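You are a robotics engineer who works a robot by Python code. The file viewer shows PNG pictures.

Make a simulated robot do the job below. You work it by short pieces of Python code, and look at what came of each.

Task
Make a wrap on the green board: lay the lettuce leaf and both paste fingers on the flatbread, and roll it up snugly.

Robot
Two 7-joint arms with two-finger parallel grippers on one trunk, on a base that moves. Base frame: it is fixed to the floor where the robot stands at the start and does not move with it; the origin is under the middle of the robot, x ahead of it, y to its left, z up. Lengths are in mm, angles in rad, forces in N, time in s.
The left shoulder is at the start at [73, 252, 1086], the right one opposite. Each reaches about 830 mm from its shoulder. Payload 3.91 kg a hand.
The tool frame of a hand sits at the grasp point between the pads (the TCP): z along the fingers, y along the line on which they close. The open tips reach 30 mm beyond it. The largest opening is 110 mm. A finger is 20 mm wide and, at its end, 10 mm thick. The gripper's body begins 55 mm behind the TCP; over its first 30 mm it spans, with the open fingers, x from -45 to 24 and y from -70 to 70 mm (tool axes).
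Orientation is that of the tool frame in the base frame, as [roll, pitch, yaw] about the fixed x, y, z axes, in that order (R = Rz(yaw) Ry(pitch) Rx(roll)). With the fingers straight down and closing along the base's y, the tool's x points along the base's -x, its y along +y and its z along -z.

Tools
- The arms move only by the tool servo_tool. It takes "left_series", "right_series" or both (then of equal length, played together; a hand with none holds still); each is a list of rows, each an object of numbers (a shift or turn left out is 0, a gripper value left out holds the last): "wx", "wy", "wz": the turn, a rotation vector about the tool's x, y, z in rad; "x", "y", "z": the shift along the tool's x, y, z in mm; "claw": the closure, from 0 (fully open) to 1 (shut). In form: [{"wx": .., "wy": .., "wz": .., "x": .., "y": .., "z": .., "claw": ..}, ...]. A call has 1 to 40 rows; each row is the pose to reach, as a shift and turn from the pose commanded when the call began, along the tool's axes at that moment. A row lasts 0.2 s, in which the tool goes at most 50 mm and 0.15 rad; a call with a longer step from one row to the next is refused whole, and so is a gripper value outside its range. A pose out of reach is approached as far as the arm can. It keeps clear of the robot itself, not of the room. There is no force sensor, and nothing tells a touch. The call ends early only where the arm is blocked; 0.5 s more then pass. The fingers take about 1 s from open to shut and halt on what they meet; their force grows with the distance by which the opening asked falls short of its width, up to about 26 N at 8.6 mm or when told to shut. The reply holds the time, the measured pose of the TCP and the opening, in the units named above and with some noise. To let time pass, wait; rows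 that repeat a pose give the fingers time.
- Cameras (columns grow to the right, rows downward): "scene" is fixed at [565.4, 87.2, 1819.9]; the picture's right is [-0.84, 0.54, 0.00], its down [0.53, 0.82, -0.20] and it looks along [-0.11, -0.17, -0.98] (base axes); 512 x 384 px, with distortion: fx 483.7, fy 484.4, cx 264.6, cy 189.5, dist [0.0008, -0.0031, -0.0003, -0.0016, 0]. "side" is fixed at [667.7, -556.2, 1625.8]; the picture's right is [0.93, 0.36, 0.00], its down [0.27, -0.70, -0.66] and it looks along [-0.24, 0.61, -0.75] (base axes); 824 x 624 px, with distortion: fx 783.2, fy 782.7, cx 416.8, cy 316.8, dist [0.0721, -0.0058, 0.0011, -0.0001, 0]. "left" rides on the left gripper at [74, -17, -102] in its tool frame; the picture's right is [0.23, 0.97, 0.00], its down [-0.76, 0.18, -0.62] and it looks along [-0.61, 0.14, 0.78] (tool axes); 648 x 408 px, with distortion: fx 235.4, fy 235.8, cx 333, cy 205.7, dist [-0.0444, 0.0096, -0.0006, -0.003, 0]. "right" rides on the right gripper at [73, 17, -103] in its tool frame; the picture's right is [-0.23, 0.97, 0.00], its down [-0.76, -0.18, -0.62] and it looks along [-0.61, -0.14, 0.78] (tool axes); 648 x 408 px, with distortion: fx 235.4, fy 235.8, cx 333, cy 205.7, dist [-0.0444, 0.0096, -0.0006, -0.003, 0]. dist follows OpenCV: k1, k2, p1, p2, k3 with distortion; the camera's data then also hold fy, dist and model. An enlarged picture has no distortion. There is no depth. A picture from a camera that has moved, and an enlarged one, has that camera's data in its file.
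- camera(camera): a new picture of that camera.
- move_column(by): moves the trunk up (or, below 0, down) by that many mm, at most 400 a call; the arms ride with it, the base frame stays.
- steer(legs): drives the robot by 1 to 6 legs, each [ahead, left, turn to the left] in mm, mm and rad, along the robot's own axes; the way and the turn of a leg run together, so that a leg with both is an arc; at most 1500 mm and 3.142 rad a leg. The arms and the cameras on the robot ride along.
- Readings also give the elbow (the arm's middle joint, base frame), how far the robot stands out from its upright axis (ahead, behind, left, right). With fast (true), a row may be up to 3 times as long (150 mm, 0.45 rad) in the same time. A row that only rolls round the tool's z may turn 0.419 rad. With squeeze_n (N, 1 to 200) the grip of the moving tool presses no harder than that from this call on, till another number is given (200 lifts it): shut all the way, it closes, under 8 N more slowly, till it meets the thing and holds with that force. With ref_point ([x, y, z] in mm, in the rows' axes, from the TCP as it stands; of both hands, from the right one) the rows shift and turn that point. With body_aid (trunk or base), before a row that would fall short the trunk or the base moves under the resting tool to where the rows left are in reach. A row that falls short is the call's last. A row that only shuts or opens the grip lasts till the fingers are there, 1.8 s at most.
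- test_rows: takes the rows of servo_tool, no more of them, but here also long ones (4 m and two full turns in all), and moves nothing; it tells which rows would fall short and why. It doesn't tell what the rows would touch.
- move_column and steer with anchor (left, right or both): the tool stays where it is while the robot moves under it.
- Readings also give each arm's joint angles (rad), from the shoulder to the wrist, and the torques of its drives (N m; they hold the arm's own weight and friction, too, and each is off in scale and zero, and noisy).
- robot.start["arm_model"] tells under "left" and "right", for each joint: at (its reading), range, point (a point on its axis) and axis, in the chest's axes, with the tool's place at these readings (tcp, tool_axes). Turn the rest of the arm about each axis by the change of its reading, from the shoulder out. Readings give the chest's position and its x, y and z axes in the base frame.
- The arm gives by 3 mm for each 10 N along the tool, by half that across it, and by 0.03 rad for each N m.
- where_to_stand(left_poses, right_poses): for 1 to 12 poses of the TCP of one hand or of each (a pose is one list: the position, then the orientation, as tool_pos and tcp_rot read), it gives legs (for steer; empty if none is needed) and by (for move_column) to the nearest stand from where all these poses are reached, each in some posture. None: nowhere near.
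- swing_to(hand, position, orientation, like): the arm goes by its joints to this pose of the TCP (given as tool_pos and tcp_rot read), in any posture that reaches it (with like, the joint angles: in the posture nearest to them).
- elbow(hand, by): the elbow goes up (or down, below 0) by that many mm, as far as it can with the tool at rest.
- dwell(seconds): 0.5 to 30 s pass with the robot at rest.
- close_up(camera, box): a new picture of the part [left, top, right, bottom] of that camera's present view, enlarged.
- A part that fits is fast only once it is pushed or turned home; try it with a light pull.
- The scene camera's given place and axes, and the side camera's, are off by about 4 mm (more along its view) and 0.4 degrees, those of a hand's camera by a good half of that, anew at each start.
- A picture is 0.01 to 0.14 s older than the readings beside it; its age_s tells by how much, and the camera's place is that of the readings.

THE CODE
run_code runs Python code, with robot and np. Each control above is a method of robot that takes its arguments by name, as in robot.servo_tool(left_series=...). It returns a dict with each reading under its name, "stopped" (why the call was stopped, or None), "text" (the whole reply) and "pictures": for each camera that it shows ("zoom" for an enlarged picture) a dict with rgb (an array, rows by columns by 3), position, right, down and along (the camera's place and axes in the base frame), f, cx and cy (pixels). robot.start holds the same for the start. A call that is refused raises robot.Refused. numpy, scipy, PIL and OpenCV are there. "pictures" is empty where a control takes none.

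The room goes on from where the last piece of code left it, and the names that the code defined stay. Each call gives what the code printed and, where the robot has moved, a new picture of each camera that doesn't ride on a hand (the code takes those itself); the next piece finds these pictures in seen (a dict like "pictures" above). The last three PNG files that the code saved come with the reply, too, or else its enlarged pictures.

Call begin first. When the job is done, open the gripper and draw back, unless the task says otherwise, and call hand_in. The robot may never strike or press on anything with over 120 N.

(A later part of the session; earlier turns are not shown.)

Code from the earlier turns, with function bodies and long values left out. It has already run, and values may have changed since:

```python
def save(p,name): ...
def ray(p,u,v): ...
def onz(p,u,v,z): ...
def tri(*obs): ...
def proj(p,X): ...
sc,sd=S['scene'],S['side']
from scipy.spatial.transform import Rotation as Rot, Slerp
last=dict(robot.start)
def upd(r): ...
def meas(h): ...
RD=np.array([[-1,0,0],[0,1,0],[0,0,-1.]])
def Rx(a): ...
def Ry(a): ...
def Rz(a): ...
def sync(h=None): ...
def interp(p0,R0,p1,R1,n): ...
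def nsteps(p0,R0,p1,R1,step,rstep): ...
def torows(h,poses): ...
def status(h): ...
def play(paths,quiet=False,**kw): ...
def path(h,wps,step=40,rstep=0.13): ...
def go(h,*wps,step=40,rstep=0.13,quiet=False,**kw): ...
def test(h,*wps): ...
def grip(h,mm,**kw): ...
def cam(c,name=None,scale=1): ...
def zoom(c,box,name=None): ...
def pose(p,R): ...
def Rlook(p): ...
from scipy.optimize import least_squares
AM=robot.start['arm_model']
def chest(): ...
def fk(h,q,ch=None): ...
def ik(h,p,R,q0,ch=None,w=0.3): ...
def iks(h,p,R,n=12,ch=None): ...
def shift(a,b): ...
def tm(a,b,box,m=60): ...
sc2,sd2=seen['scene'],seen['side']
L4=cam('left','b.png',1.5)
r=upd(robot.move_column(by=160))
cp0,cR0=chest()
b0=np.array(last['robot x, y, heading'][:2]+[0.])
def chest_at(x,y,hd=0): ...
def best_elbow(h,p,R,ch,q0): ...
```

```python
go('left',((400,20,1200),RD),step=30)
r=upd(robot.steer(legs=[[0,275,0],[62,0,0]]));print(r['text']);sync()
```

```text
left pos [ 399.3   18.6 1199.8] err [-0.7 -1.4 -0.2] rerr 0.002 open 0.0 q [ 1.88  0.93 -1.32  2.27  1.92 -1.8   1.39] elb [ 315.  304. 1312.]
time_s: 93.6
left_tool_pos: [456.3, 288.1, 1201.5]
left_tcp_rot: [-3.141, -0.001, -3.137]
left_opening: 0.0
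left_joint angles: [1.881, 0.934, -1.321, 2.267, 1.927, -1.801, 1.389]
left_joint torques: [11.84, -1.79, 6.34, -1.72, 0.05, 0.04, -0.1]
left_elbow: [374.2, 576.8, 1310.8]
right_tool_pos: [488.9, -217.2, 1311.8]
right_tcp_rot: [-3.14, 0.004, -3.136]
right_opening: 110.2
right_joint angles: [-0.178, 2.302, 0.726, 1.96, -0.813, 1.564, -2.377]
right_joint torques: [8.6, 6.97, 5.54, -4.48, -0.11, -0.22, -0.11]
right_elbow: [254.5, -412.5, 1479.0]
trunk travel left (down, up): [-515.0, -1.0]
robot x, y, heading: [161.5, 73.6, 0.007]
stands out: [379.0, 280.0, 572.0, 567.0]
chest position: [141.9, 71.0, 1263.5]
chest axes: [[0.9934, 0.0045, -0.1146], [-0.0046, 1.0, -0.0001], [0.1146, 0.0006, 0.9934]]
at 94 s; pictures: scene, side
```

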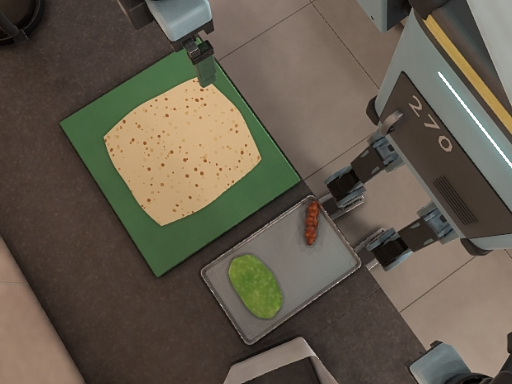

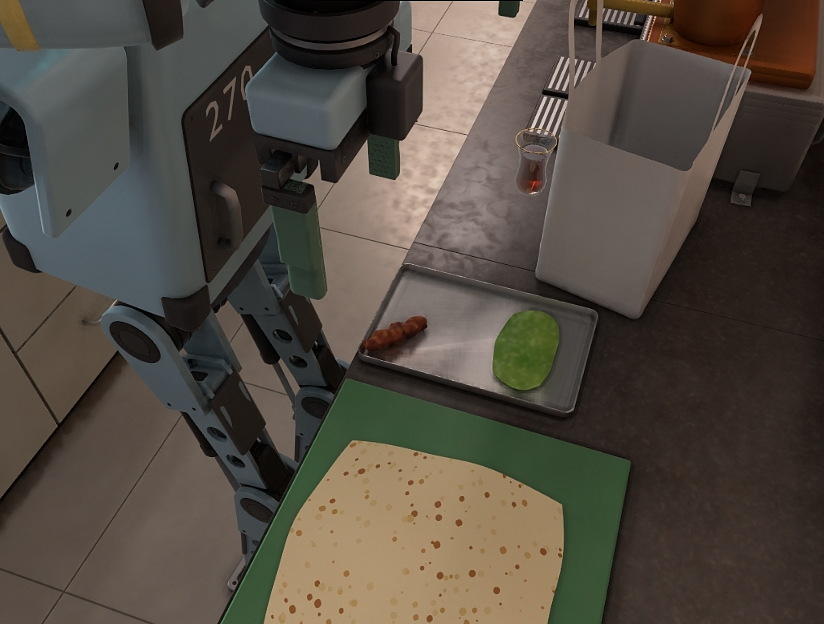

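```python
RK=Rz(80)@RD
test('left',((470,288,1280),RD),((540,290,1280),Rz(40)@RD),((625,290,1275),RK))
```

```text
every row is in reach
at 94 s; pictures: scene, side
```

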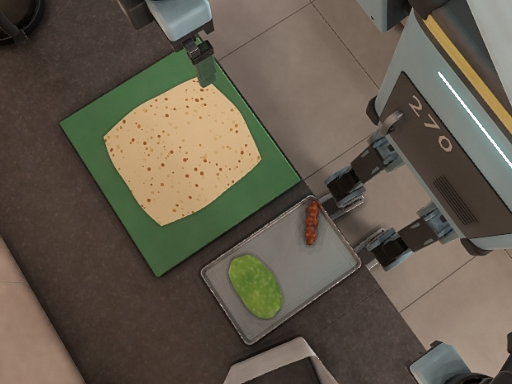

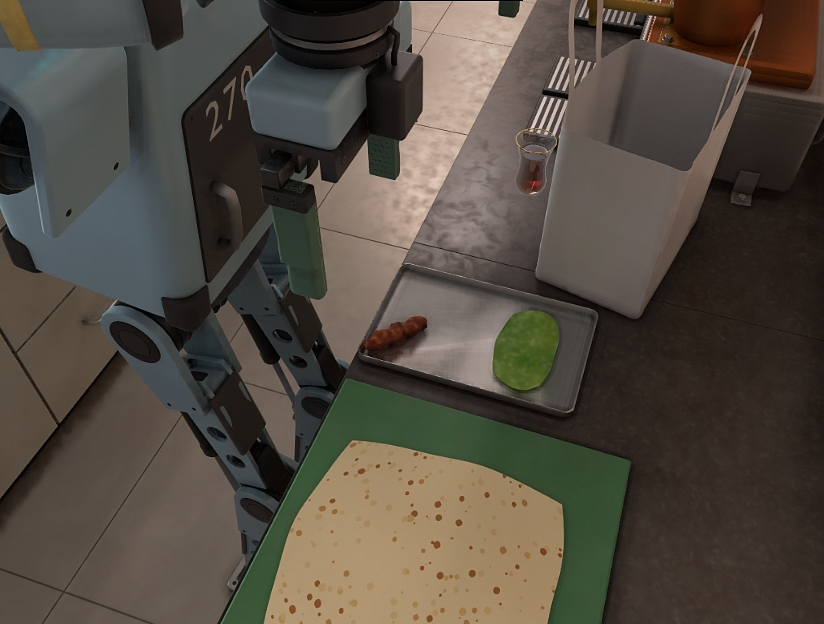

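```python
go('left',((470,288,1280),RD),((540,290,1280),Rz(40)@RD),((625,290,1275),RK,0.4),step=30)
L5=cam('left','a.png',1.5)
c=proj(L5,(630,300,850))[0];print(c)
Z5=zoom('left',[c[0]-130,0,c[0]+130,164],'b.png')
```

```text
left pos [ 627.8  288.5 1273.9] err [ 2.8 -1.5 -1.1] rerr 0.008 open 65.8 q [ 2.19  0.64 -1.71  1.5   1.96 -1.76  2.26] elb [ 411.  498. 1393.]
[333.12340918  76.36056025]
at 98 s; pictures: scene, side, a.png, b.png
```

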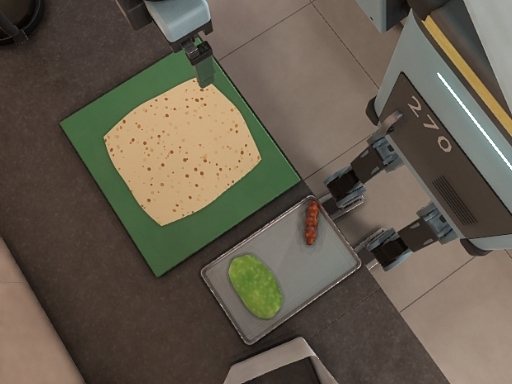

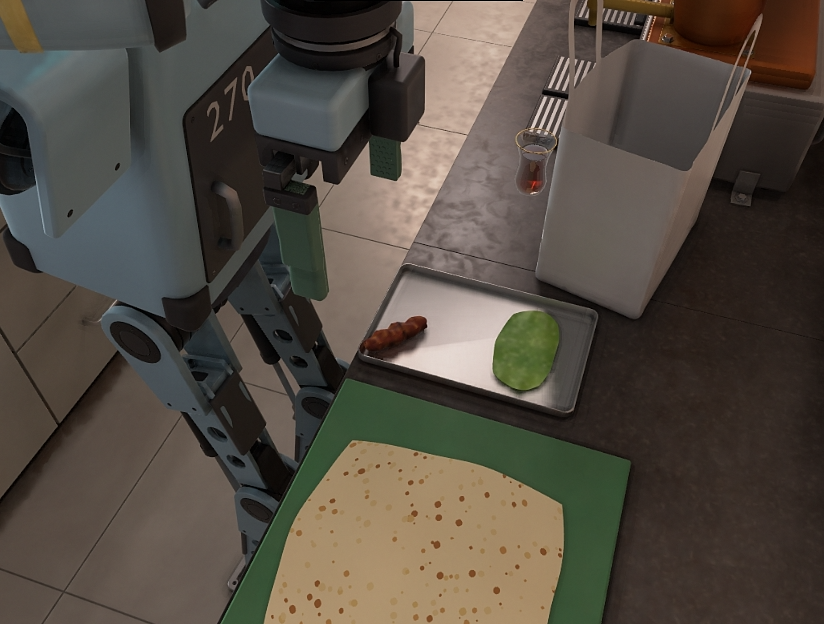

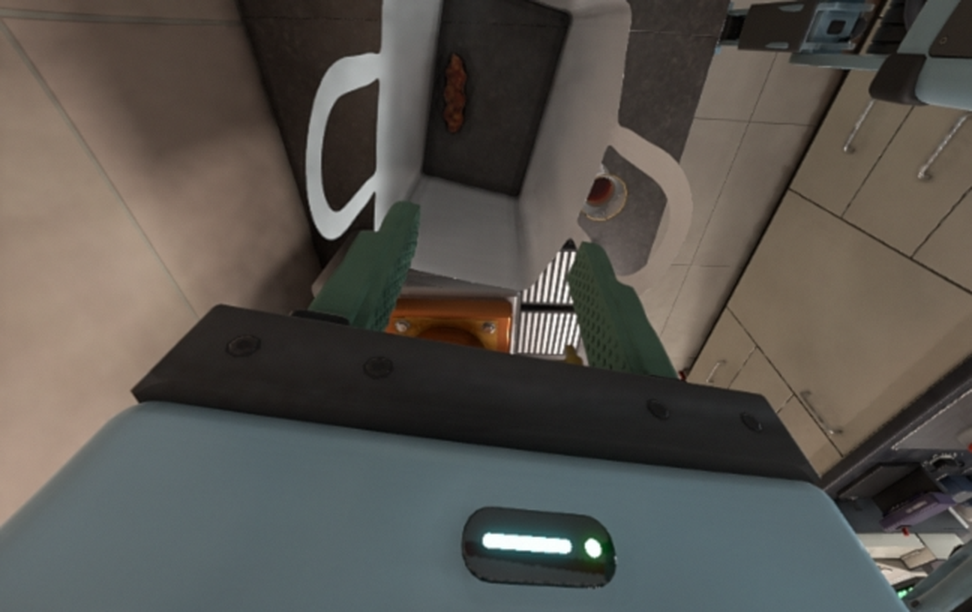

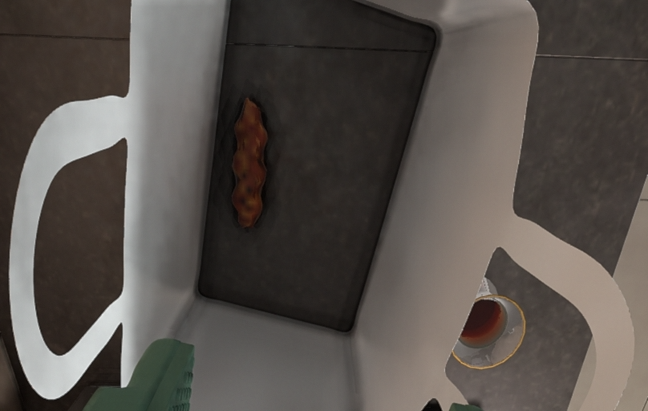

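```python
for uv in [(249,97),(246,229),(235,165),(266,165)]: print('finger',onz(Z5,*uv,853).round())
for uv in [(437,27),(352,331),(197,293),(231,0)]: print('floor',onz(Z5,*uv,843).round())
for uv in [(632,10),(620,122),(583,215),(527,289),(382,5),(380,65),(376,190),(378,225)]: print('rim',onz(L5,uv[0]/1.5,uv[1]/1.5,1096).round())
for uv in [(310,160),(690,215)]: print('handle',onz(L5,uv[0]/1.5,uv[1]/1.5,1220).round())
print('glass',onz(Z5,485,332,935).round())
```

```text
finger [688. 235. 853.]
finger [693. 326. 853.]
finger [701. 280. 853.]
finger [676. 278. 853.]
floor [553. 187. 843.]
floor [594. 413. 843.]
floor [741. 386. 843.]
floor [701. 181. 843.]
rim [ 552.  195. 1096.]
rim [ 543.  258. 1096.]
rim [ 556.  331. 1096.]
rim [ 596.  410. 1096.]
rim [ 707.  202. 1096.]
rim [ 712.  234. 1096.]
rim [ 728.  320. 1096.]
rim [ 731.  351. 1096.]
handle [ 713.  261. 1220.]
handle [ 538.  275. 1220.]
glass [494. 373. 935.]
at 98 s; pictures: none, as the robot has not moved
```

```python
RG=Rz(-95)@RD
test('left',((635,295,1275),Rz(0)@RD),((638,295,1275),RG),((638,295,1100),RG),((645,290,950),RG),((690,280,872),Ry(-8)@RG))
go('left',((635,295,1275),Rz(0)@RD),((638,295,1275),RG,0.55),rstep=0.14,quiet=True)
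go('left',((638,295,1130),RG),step=20)
L5=cam('left','a.png',1.5)
```

```text
every row is in reach
left pos [ 638.4  295.4 1131.7] err [0.4 0.4 1.7] rerr 0.006 open 49.6 q [ 1.88  0.71 -1.67  1.63  1.72 -1.58 -0.75] elb [ 427.  516. 1312.]
at 105 s; pictures: scene, side, a.png
```

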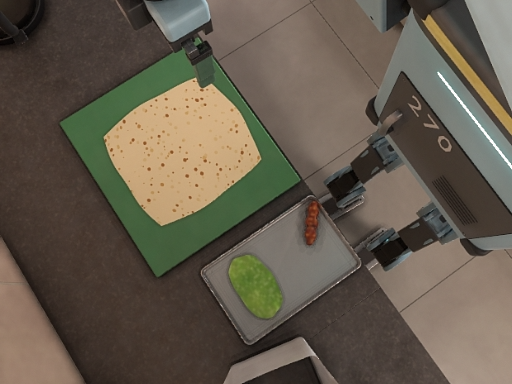

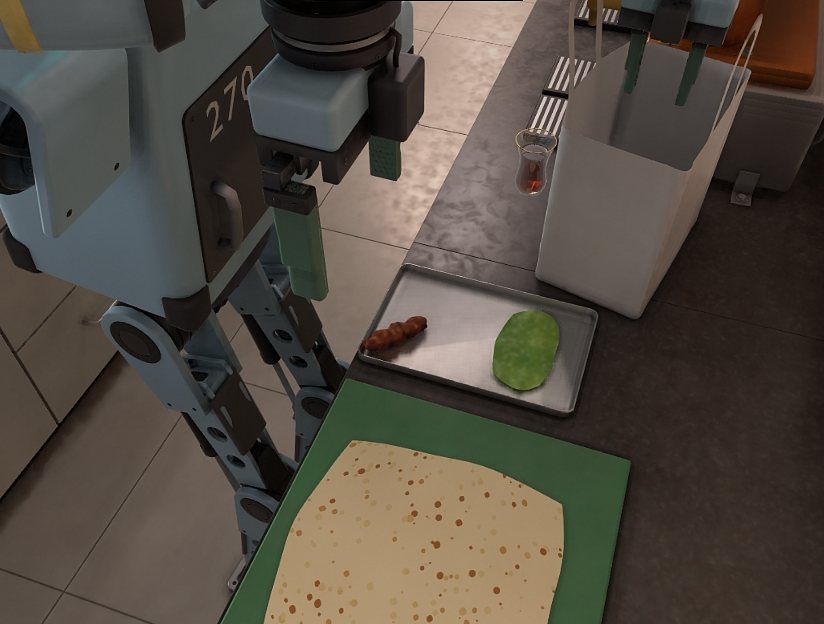

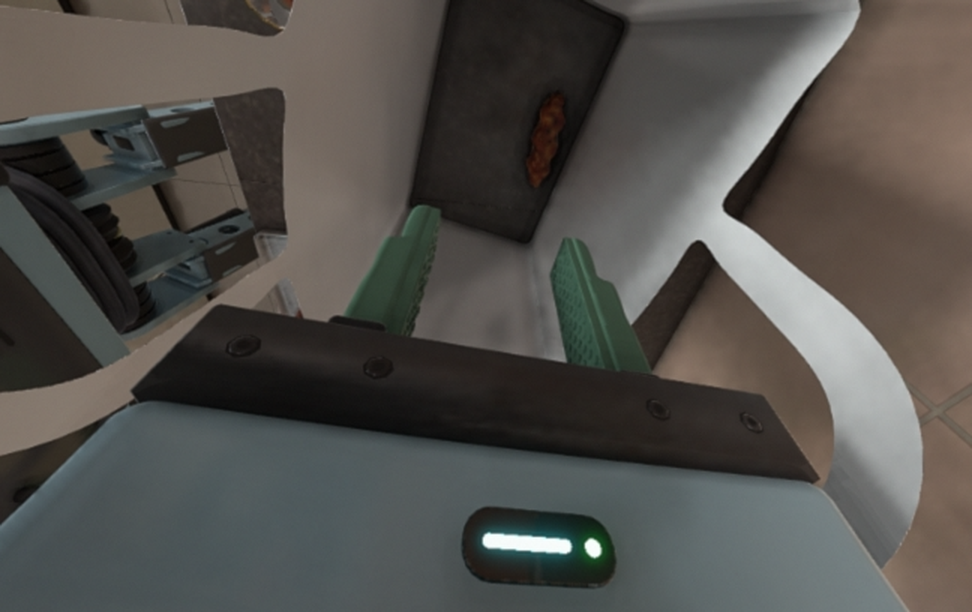

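```python
print(tri((L5,556/1.5,93/1.5),(Z5,246,229)),tri((L5,534/1.5,187/1.5),(Z5,249,97)))
go('left',((645,290,1060),RG),step=15)
r=upd(robot.elbow(hand='left',by=100));status('left');print(r['text'][:100])
go('left',((650,285,990),RG),step=12)
L5=cam('left','a.png',1.5)
```

```text
(array([693.2, 329.6, 836.2]), [1.8, 1.8]) (array([688.7, 235.3, 839.6]), [1.1, 1.1])
left pos [ 649.9  290.9 1062.3] err [4.9 0.9 2.3] rerr 0.009 open 49.6 q [ 1.76  0.69 -1.7   1.61  1.62 -1.48 -0.75] elb [ 436.  513. 1278.]
left pos [ 648.5  290.2 1059.9] err [ 3.5  0.2 -0.1] rerr 0.005 open 49.6 q [ 2.16  0.53 -2.32  1.61  2.   -1.1  -0.85] elb [ 434.  477. 1376.]
time_s: 108.4
left_tool_pos: [648.5, 290.2, 1059.9]
left_tcp_rot: [3.137, 0.0, 1.484]
left_opening: 
left pos [651.8 284.4 988.9] err [ 1.8 -0.6 -1.1] rerr 0.005 open 49.6 q [ 1.91  0.56 -2.17  1.55  1.79 -1.1  -0.78] elb [ 452.  483. 1312.]
at 110 s; pictures: scene, side, a.png
```

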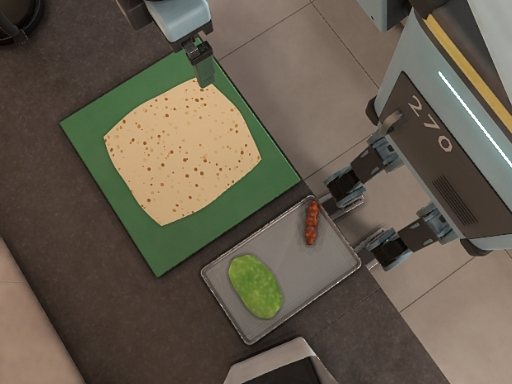

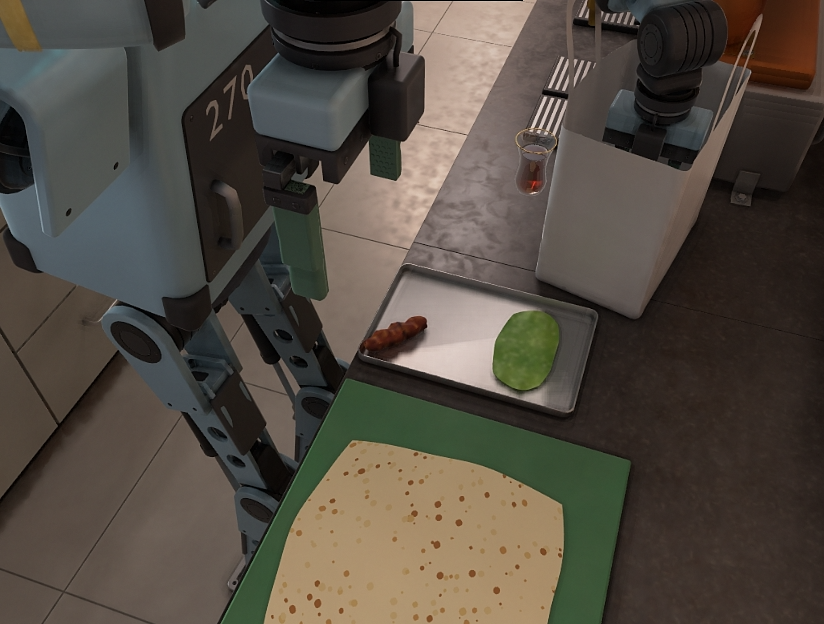

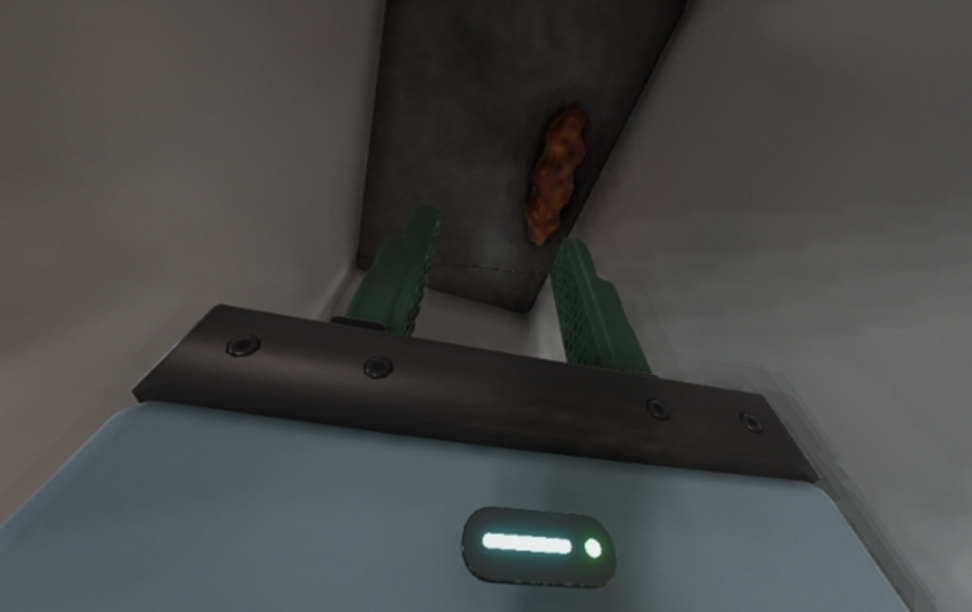

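```python
Z6=zoom('left',[290,55,450,185],'a.png')
print(tri((L5,575/1.5,108/1.5),(Z5,246,229)),tri((L5,539/1.5,245/1.5),(Z5,249,97)))
print('corners',tri((L5,529/1.5,312/1.5),(sd2,637,319)),tri((L5,357/1.5,267/1.5),(Z5,437,27)))
go('left',((655,283,950),Ry(-4)@RG),step=10)
status('left')
L6=cam('left','b.png',1.5)
Z7=zoom('left',[290,55,450,215],'c.png')
```

```text
(array([694.5, 328.3, 844.2]), [0.4, 0.4]) (array([689.4, 235. , 853.4]), [1.1, 1.1])
corners (array([694.4, 169.8, 853.9]), [1.1, 1.1]) (array([550. , 187.8, 842.5]), [2.9, 2.9])
left pos [656.1 283.8 949.5] err [ 1.1  0.8 -0.5] rerr 0.005 open 49.6 q [ 1.82  0.57 -2.14  1.56  1.63 -1.03 -0.7 ] elb [ 456.  484. 1281.]
left pos [656.1 283.8 949.5] err [ 1.1  0.8 -0.5] rerr 0.005 open 49.6 q [ 1.82  0.57 -2.14  1.56  1.63 -1.03 -0.7 ] elb [ 456.  484. 1281.]
at 111 s; pictures: scene, side, a.png, b.png, c.png
```

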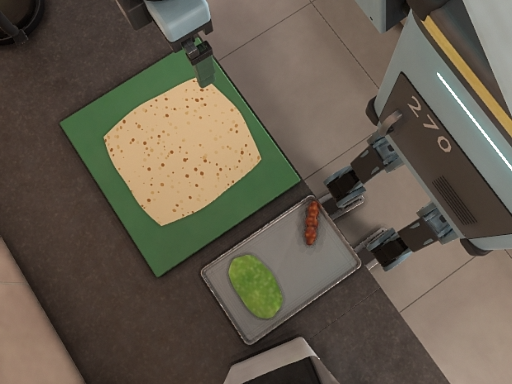

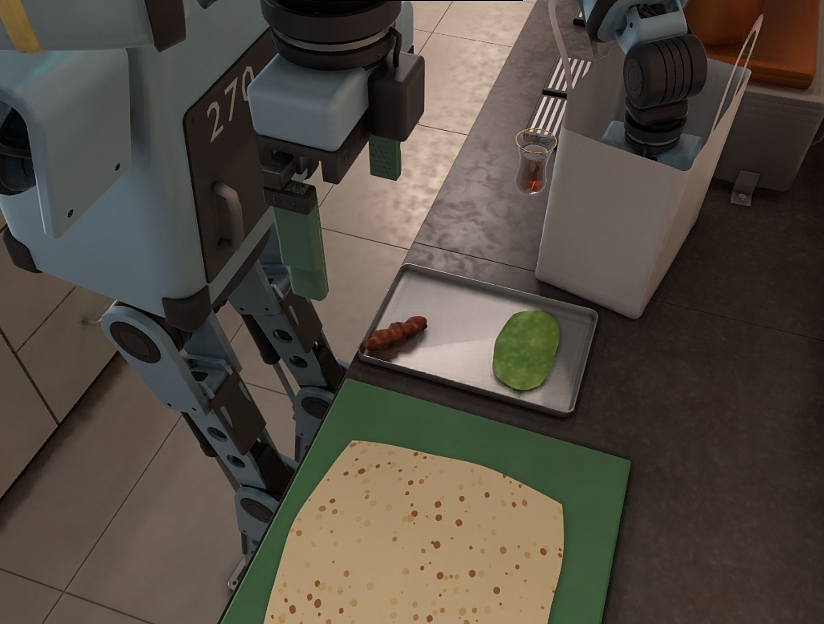

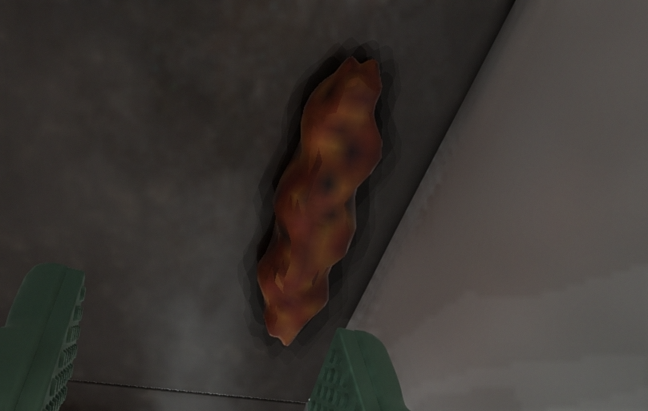

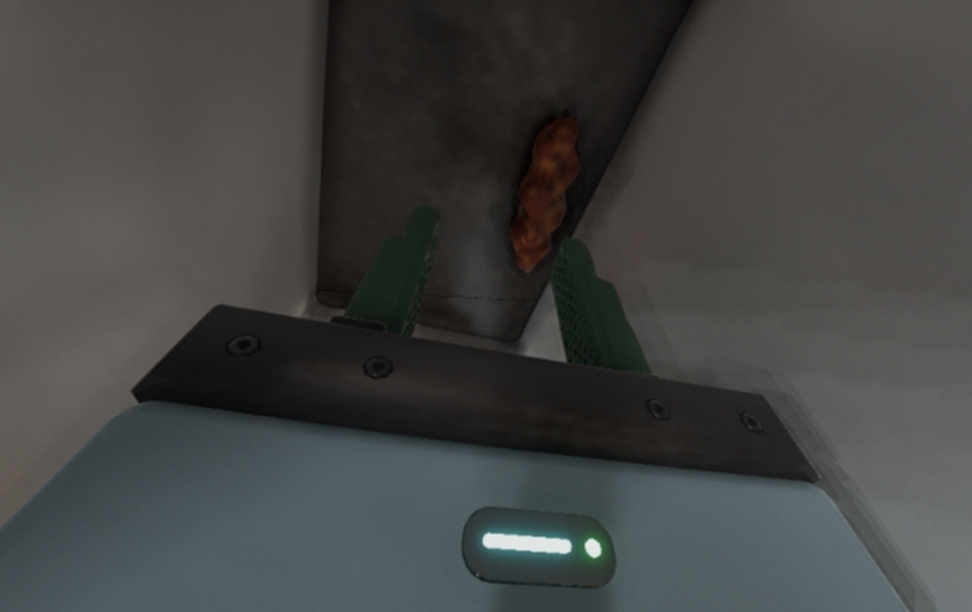

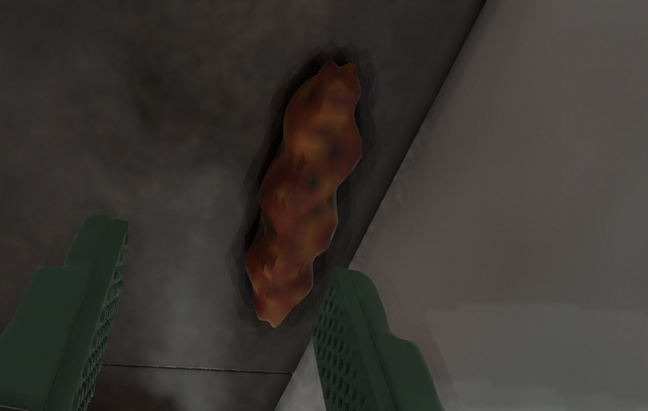

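```python
print(tri((Z7,345,64),(Z6,360,58),(Z5,246,229)),tri((Z7,274,327),(Z6,286,346),(Z5,249,97)))
RG2=Ry(-11)@Rz(-93)@RD
go('left',((668,281,920),RG2,1-43/110),((680,281,900),RG2),step=8,rstep=0.04)
L6=cam('left','b.png',1.5)
Z8=zoom('left',[240,55,440,255],'c.png')
```

```text
(array([694.9, 328.7, 844.7]), [1.9, 1.0, 1.0]) (array([689.6, 235.1, 855.2]), [0.8, 0.7, 1.5])
left pos [682.3 281.6 898.9] err [ 2.3  0.6 -1.1] rerr 0.008 open 42.8 q [ 1.71  0.52 -2.16  1.46  1.46 -0.88 -0.6 ] elb [ 465.  465. 1251.]
at 114 s; pictures: scene, side, b.png, c.png
```

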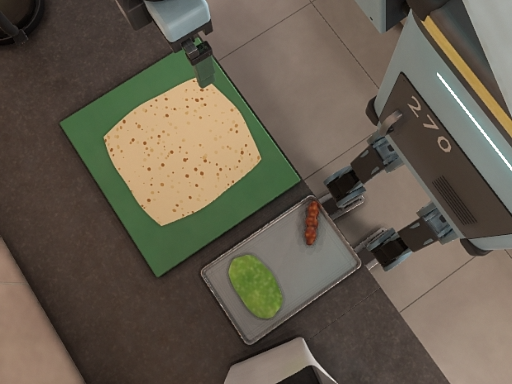

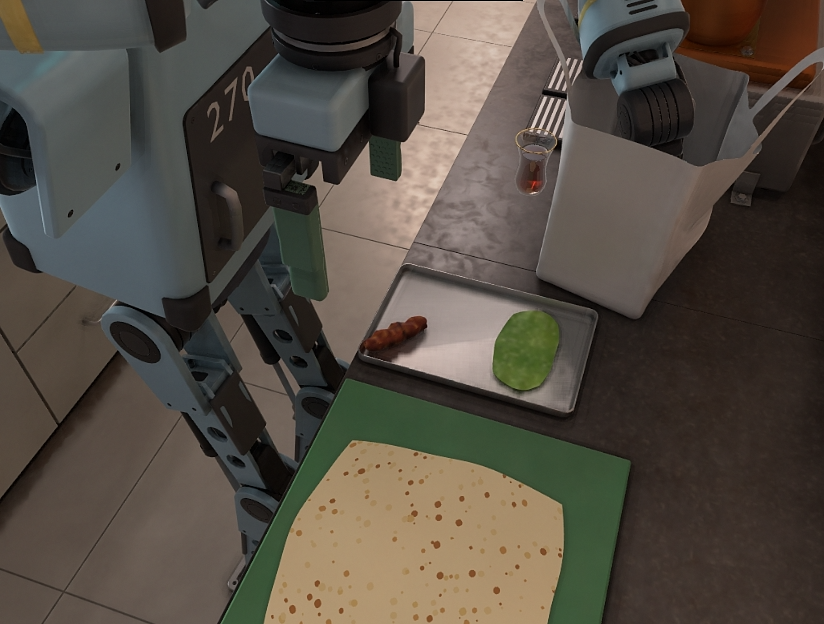

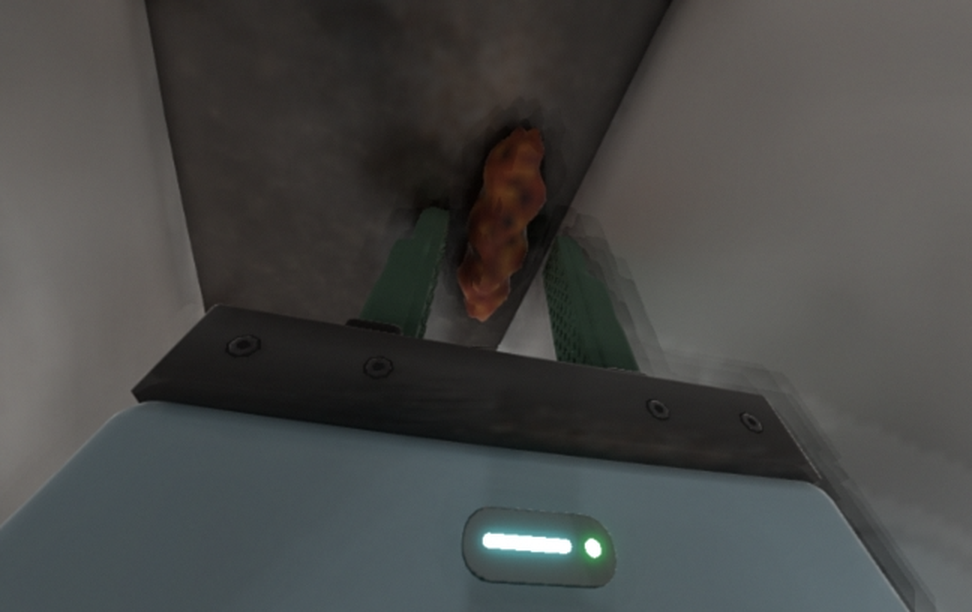

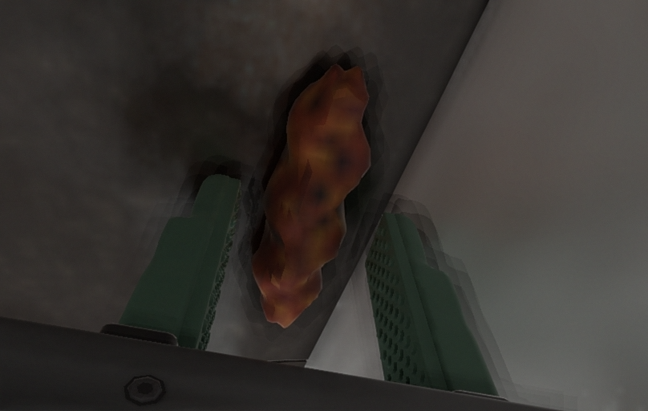

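```python
print(tri((Z8,348,67),(Z7,345,64),(Z6,360,58)),tri((Z8,282,327),(Z7,274,327),(Z6,286,346)))
def tips(h):
    p,R=meas(h);o=last[h+'_opening']
    return [(p+R@np.array([0,s*(o/2+5),30.])).round(1) for s in(-1,1)]
go('left',((684,281,880),RG2),step=5);print(tips('left'),last['left_joint torques'])
Z8=zoom('left',[240,55,440,255],'a.png')
grip('left',0,squeeze_n=4)
print(tips('left'))
Z9=zoom('left',[240,55,440,255],'b.png')
```

```text
(array([688.9, 332.8, 871.1]), [0.5, 0.7, 1.1]) (array([687.3, 241. , 865.5]), [1.3, 0.7, 0.8])
left pos [687.7 280.2 896.5] err [ 3.7 -0.8 16.5] rerr 0.014 open 42.6 q [ 1.69  0.49 -2.16  1.4   1.52 -0.89 -0.65] elb [ 465.  460. 1244.]
[array([667.2, 281.8, 862.3]), array([718.9, 278.8, 871.7])] [2.56, -1.53, -0.94, 0.05, -0.26, 1.07, 0.0]
left opening 25.4 None
[array([672.6, 281.9, 861.7]), array([707.4, 280.1, 868.1])]
at 118 s; pictures: scene, side, a.png, b.png
```

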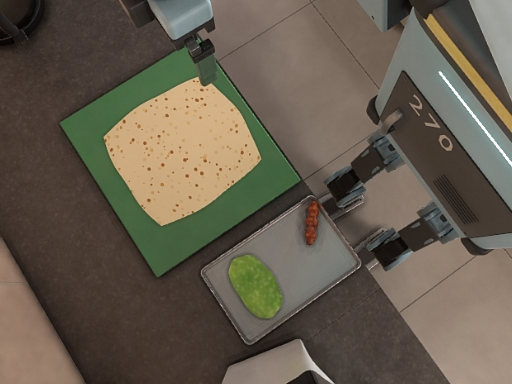

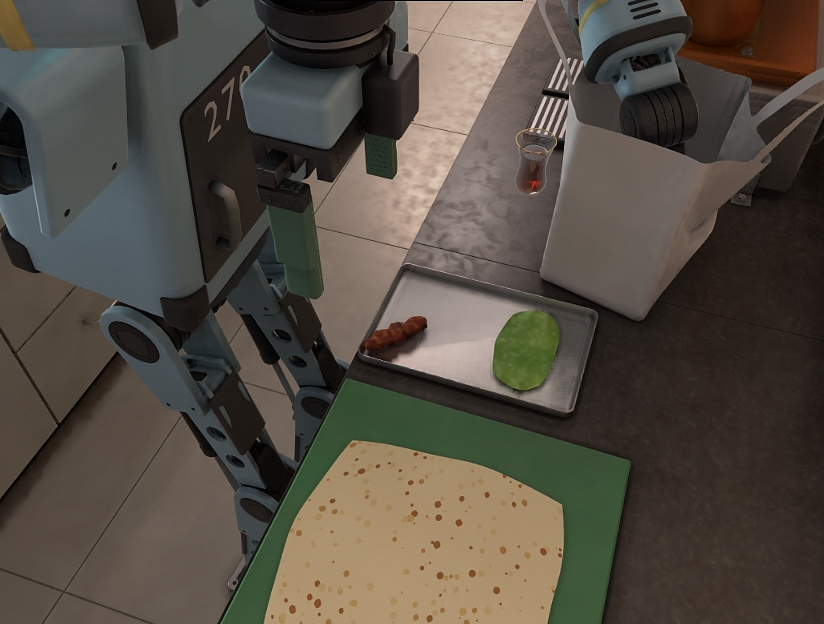

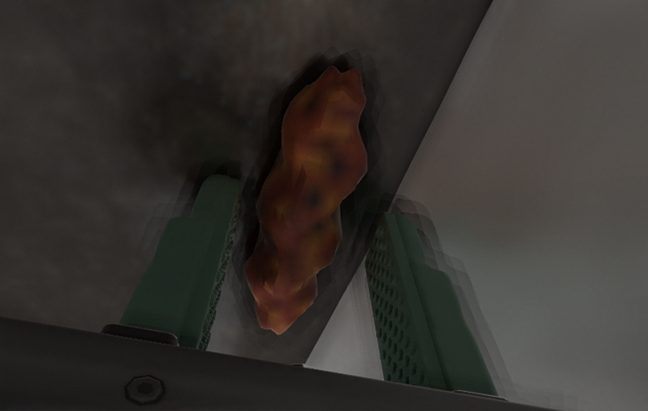

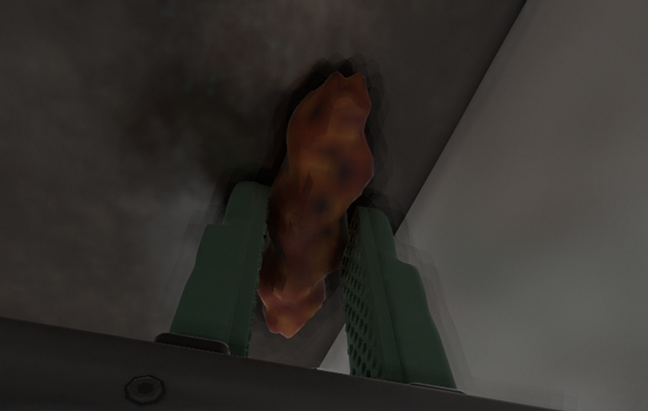

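```python
go('left',((684,281,900),RG2),((680,281,915),RG2),step=6);print(last['left_joint torques'])
Z9=zoom('left',[240,55,440,255],'a.png')
go('left',((664,281,935),Ry(-8)@Rz(-93)@RD),((652,283,970),Ry(-2)@Rz(-94)@RD),step=8,rstep=0.04)
L6=cam('left','b.png',1.5)
```

```text
left pos [680.9 281.5 915.1] err [0.9 0.5 0.1] rerr 0.008 open 24.5 q [ 1.74  0.53 -2.16  1.5   1.47 -0.91 -0.58] elb [ 461.  472. 1261.]
[19.94, 0.11, 6.51, -0.88, -0.15, 0.09, -0.13]
left pos [653.3 284.3 970.4] err [1.3 1.3 0.4] rerr 0.007 open 24.5 q [ 1.84  0.58 -2.11  1.56  1.68 -1.1  -0.71] elb [ 453.  487. 1290.]
at 124 s; pictures: scene, side, a.png, b.png
```

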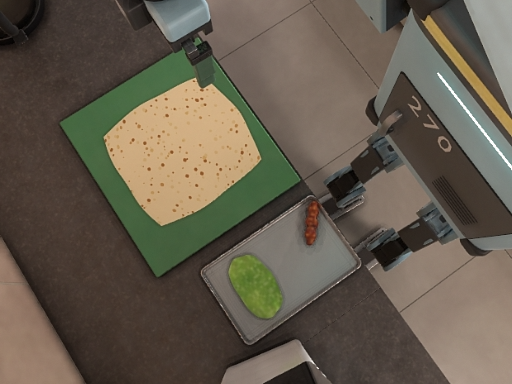

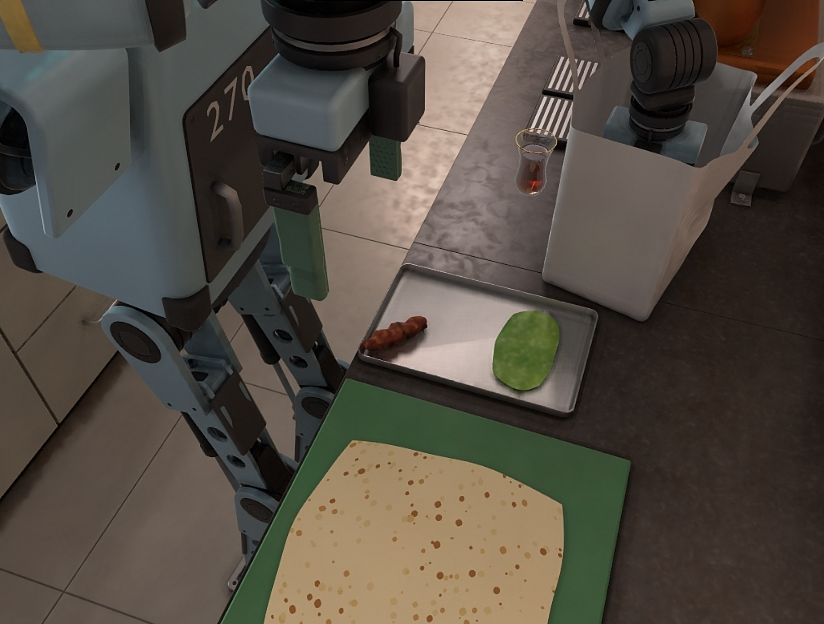

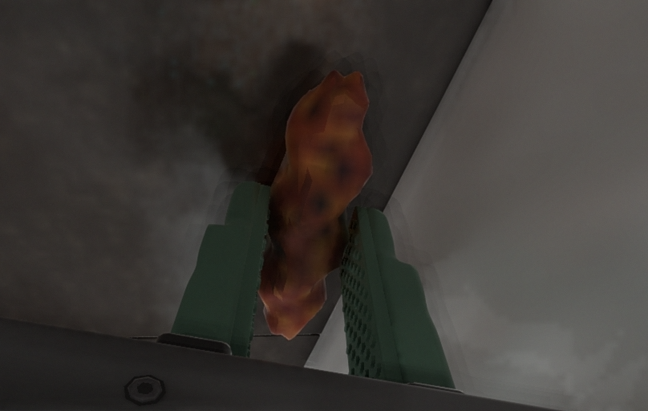

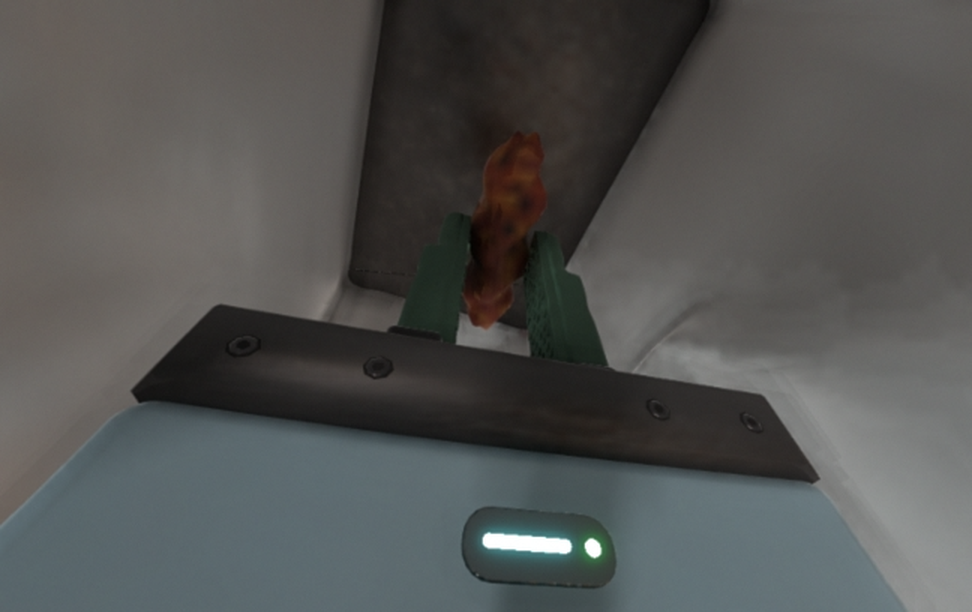

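```python
go('left',((646,286,1060),RG),((642,288,1200),RG),step=12)
zoom('side',[500,0,824,400],'a.png')
L6=cam('left','b.png',1.5)
```

```text
left pos [ 644.2  289.4 1200.5] err [2.2 1.4 0.5] rerr 0.011 open 24.5 q [ 2.2   0.62 -1.95  1.55  1.98 -1.52 -0.83] elb [ 416.  497. 1396.]
at 129 s; pictures: scene, side, a.png, b.png
```

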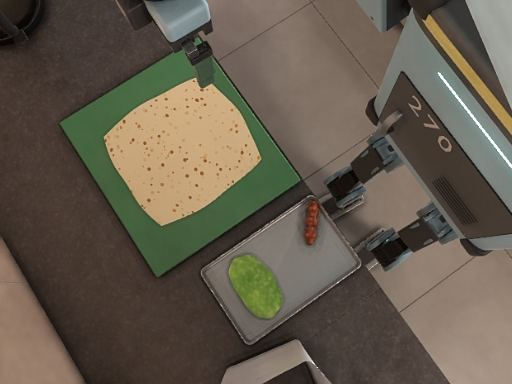

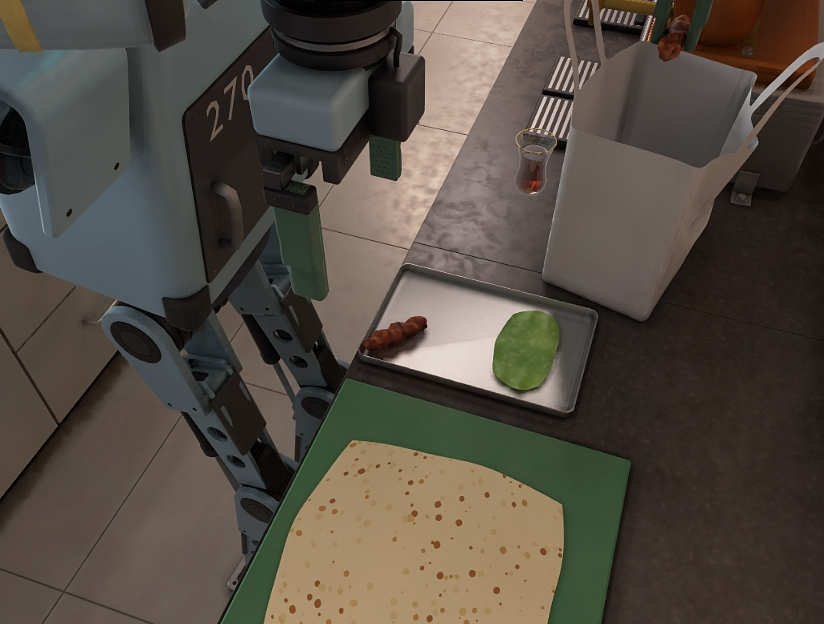

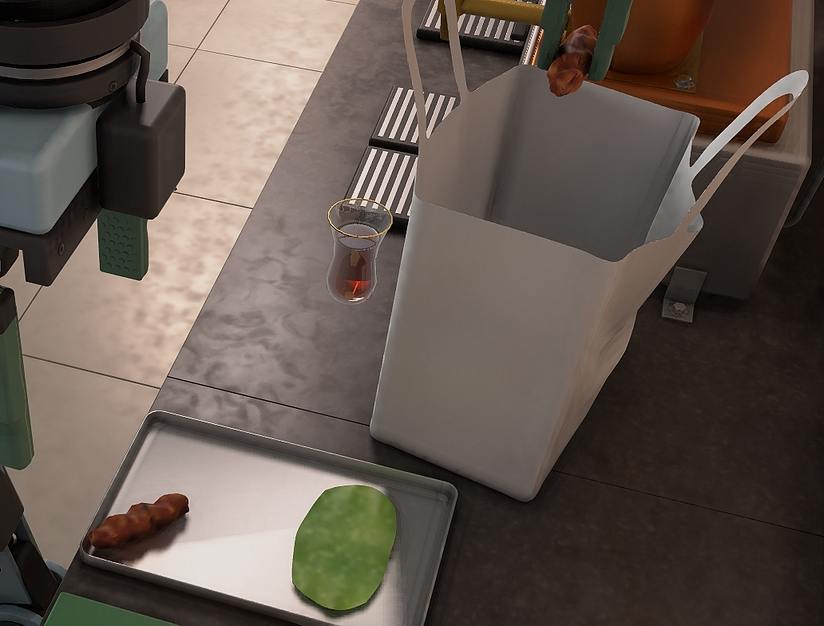

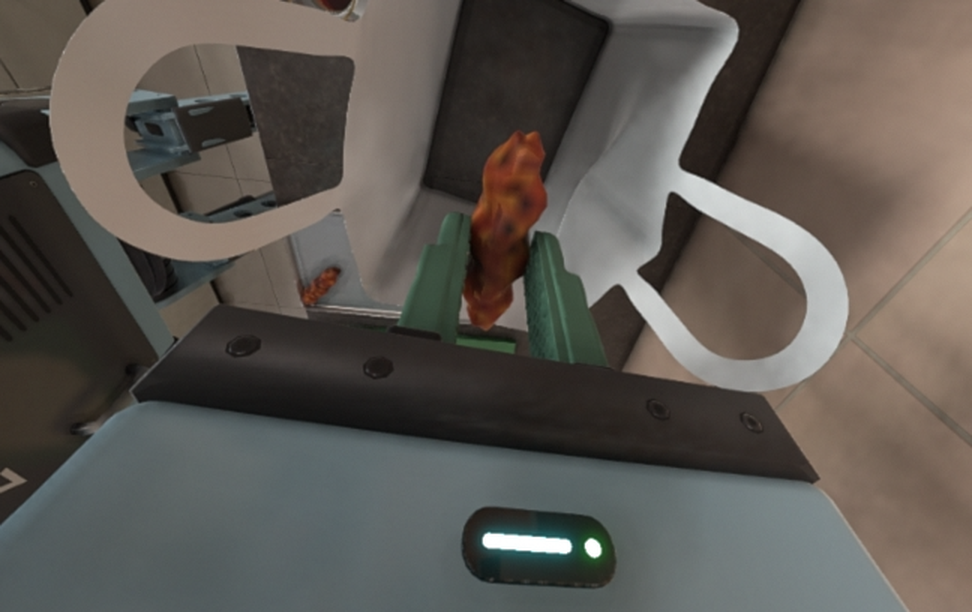

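```python
for n,uv in dict(f1a=(314,202),f1b=(310,245),t1=(311,195),t2=(362,264),t3=(249,345),t4=(200,271),l1=(240,255),l2=(270,319),l3=(272,272),l4=(240,303)).items(): print(n,onz(sc,*uv,872).round())
test('left',((635,120,1200),RG),((490,80,1100),Ry(-11)@Rz(-90)@RD),((490,80,900),Ry(-11)@Rz(-90)@RD))
print(meas('right')[0])
```

```text
f1a [391.  -1. 872.]
f1b [446.  66. 872.]
t1 [388. -16. 872.]
t2 [381. 151. 872.]
t3 [646. 159. 872.]
t4 [652.  -8. 872.]
l1 [571.   8. 872.]
l2 [587. 140. 872.]
l3 [536.  69. 872.]
l4 [619.  85. 872.]
every row is in reach
[ 491.2 -216.  1309.4]
at 129 s; pictures: scene, side
```

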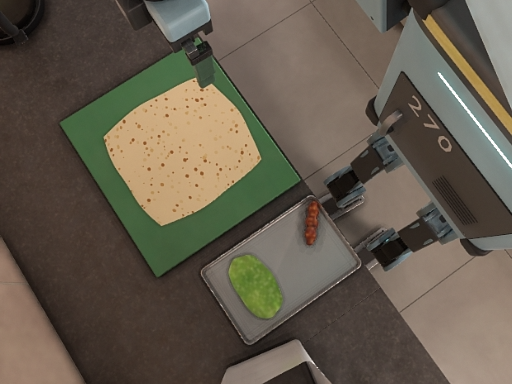

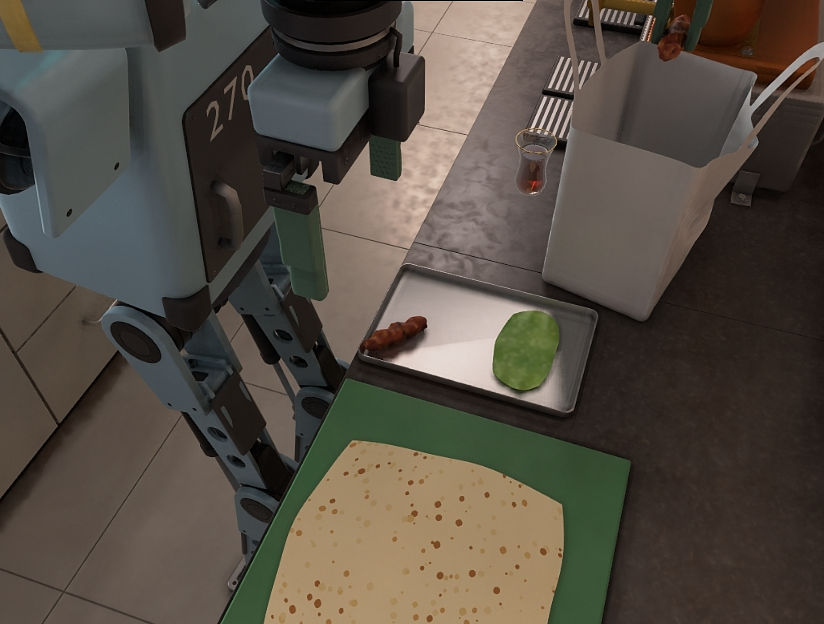

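```python
RP=Ry(-11)@Rz(-90)@RD
go('left',((635,120,1200),RG),((490,85,1100),RP),((476,88,930),RP),step=25,quiet=True)
status('left')
def descend(h,p,R,z0,z1,dz=2,thr=2.0):
    errs=[]
    for z in np.arange(z0,z1-0.01,-dz):
        go(h,((p[0],p[1],z),R),step=10,quiet=True)
        e=meas(h)[0][2]-z;errs.append(e)
        print(z,round(e,1),last[h+'_joint torques'])
        if len(errs)>1 and e-np.mean(errs[:2])>thr: break
go('left',((476,88,910),RP),step=10)
descend('left',(476,88),RP,906,898)
Z9=zoom('left',[240,55,440,255],'a.png')
zoom('side',[340,240,620,440],'b.png')
```

```text
left pos [478.9  87.8 929.6] err [ 2.9 -0.2 -0.4] rerr 0.004 open 24.5 q [ 1.93  0.03 -2.28  2.01  1.28 -0.92  0.49] elb [ 492.  313. 1324.]
left pos [478.9  88.9 910.5] err [2.9 0.9 0.5] rerr 0.005 open 24.5 q [ 1.87  0.03 -2.29  1.98  1.22 -0.93  0.5 ] elb [ 494.  310. 1304.]
906.0 0.0 [16.03, 1.28, 6.84, 1.16, -0.11, -0.13, -0.03]
904.0 -0.6 [16.4, 0.72, 5.53, 0.74, -0.13, -0.1, -0.03]
902.0 0.6 [15.75, 0.6, 6.0, 0.43, -0.17, -0.02, -0.07]
900.0 -0.9 [15.9, 0.16, 5.77, 0.38, -0.09, -0.02, -0.01]
898.0 -0.6 [15.62, 1.17, 5.64, 0.16, -0.06, -0.14, -0.16]
at 138 s; pictures: scene, side, a.png, b.png
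```

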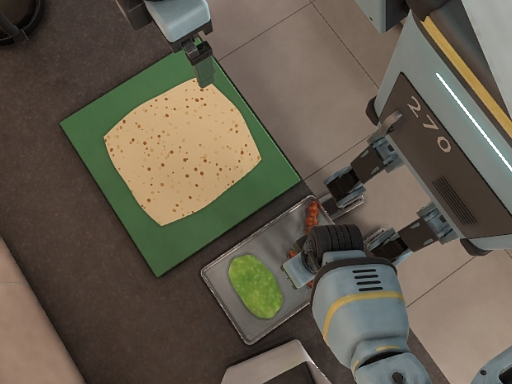

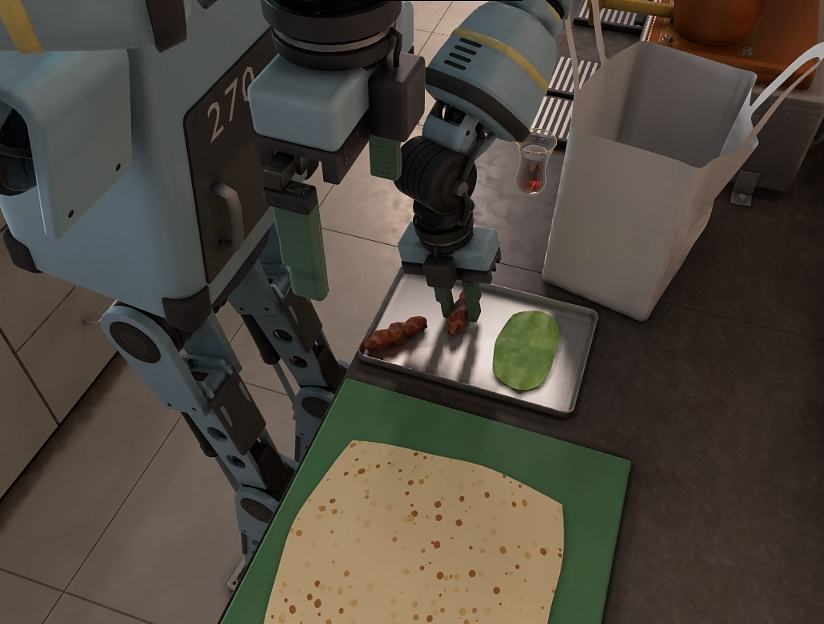

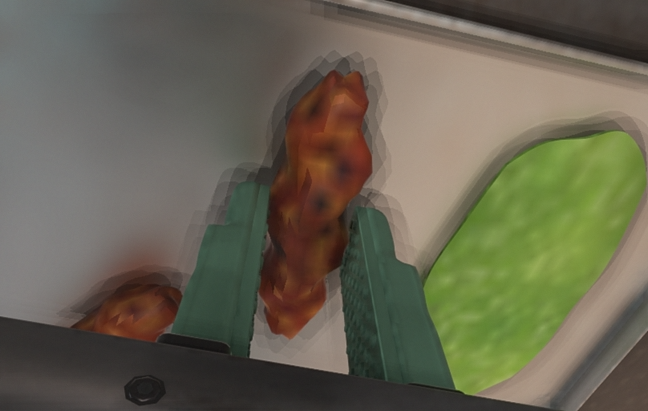

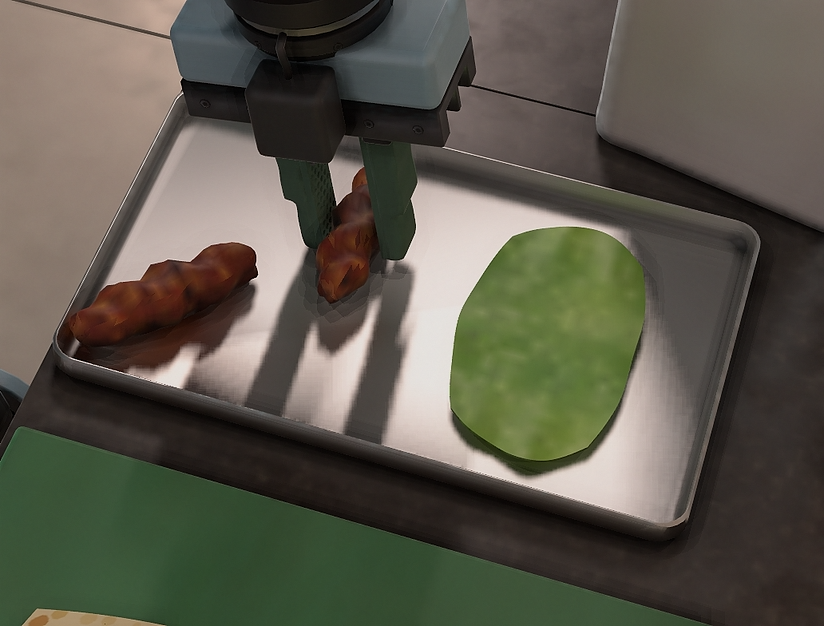

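```python
descend('left',(476,88),RP,897,891,dz=1.5,thr=1.8)
print(tips('left'))
Z9=zoom('side',[420,280,520,360],'b.png')
```

```text
897.0 0.4 [14.14, 0.4, 5.47, 0.39, 0.06, -0.12, -0.09]
895.5 1.8 [14.6, 1.43, 4.76, -0.44, -0.36, -0.24, -0.05]
894.0 3.3 [12.8, 0.81, 3.61, 1.12, 0.1, 0.23, -0.14]
[array([466.8,  88.6, 864.6]), array([500.9,  88.7, 871.1])]
at 139 s; pictures: scene, side, b.png
```

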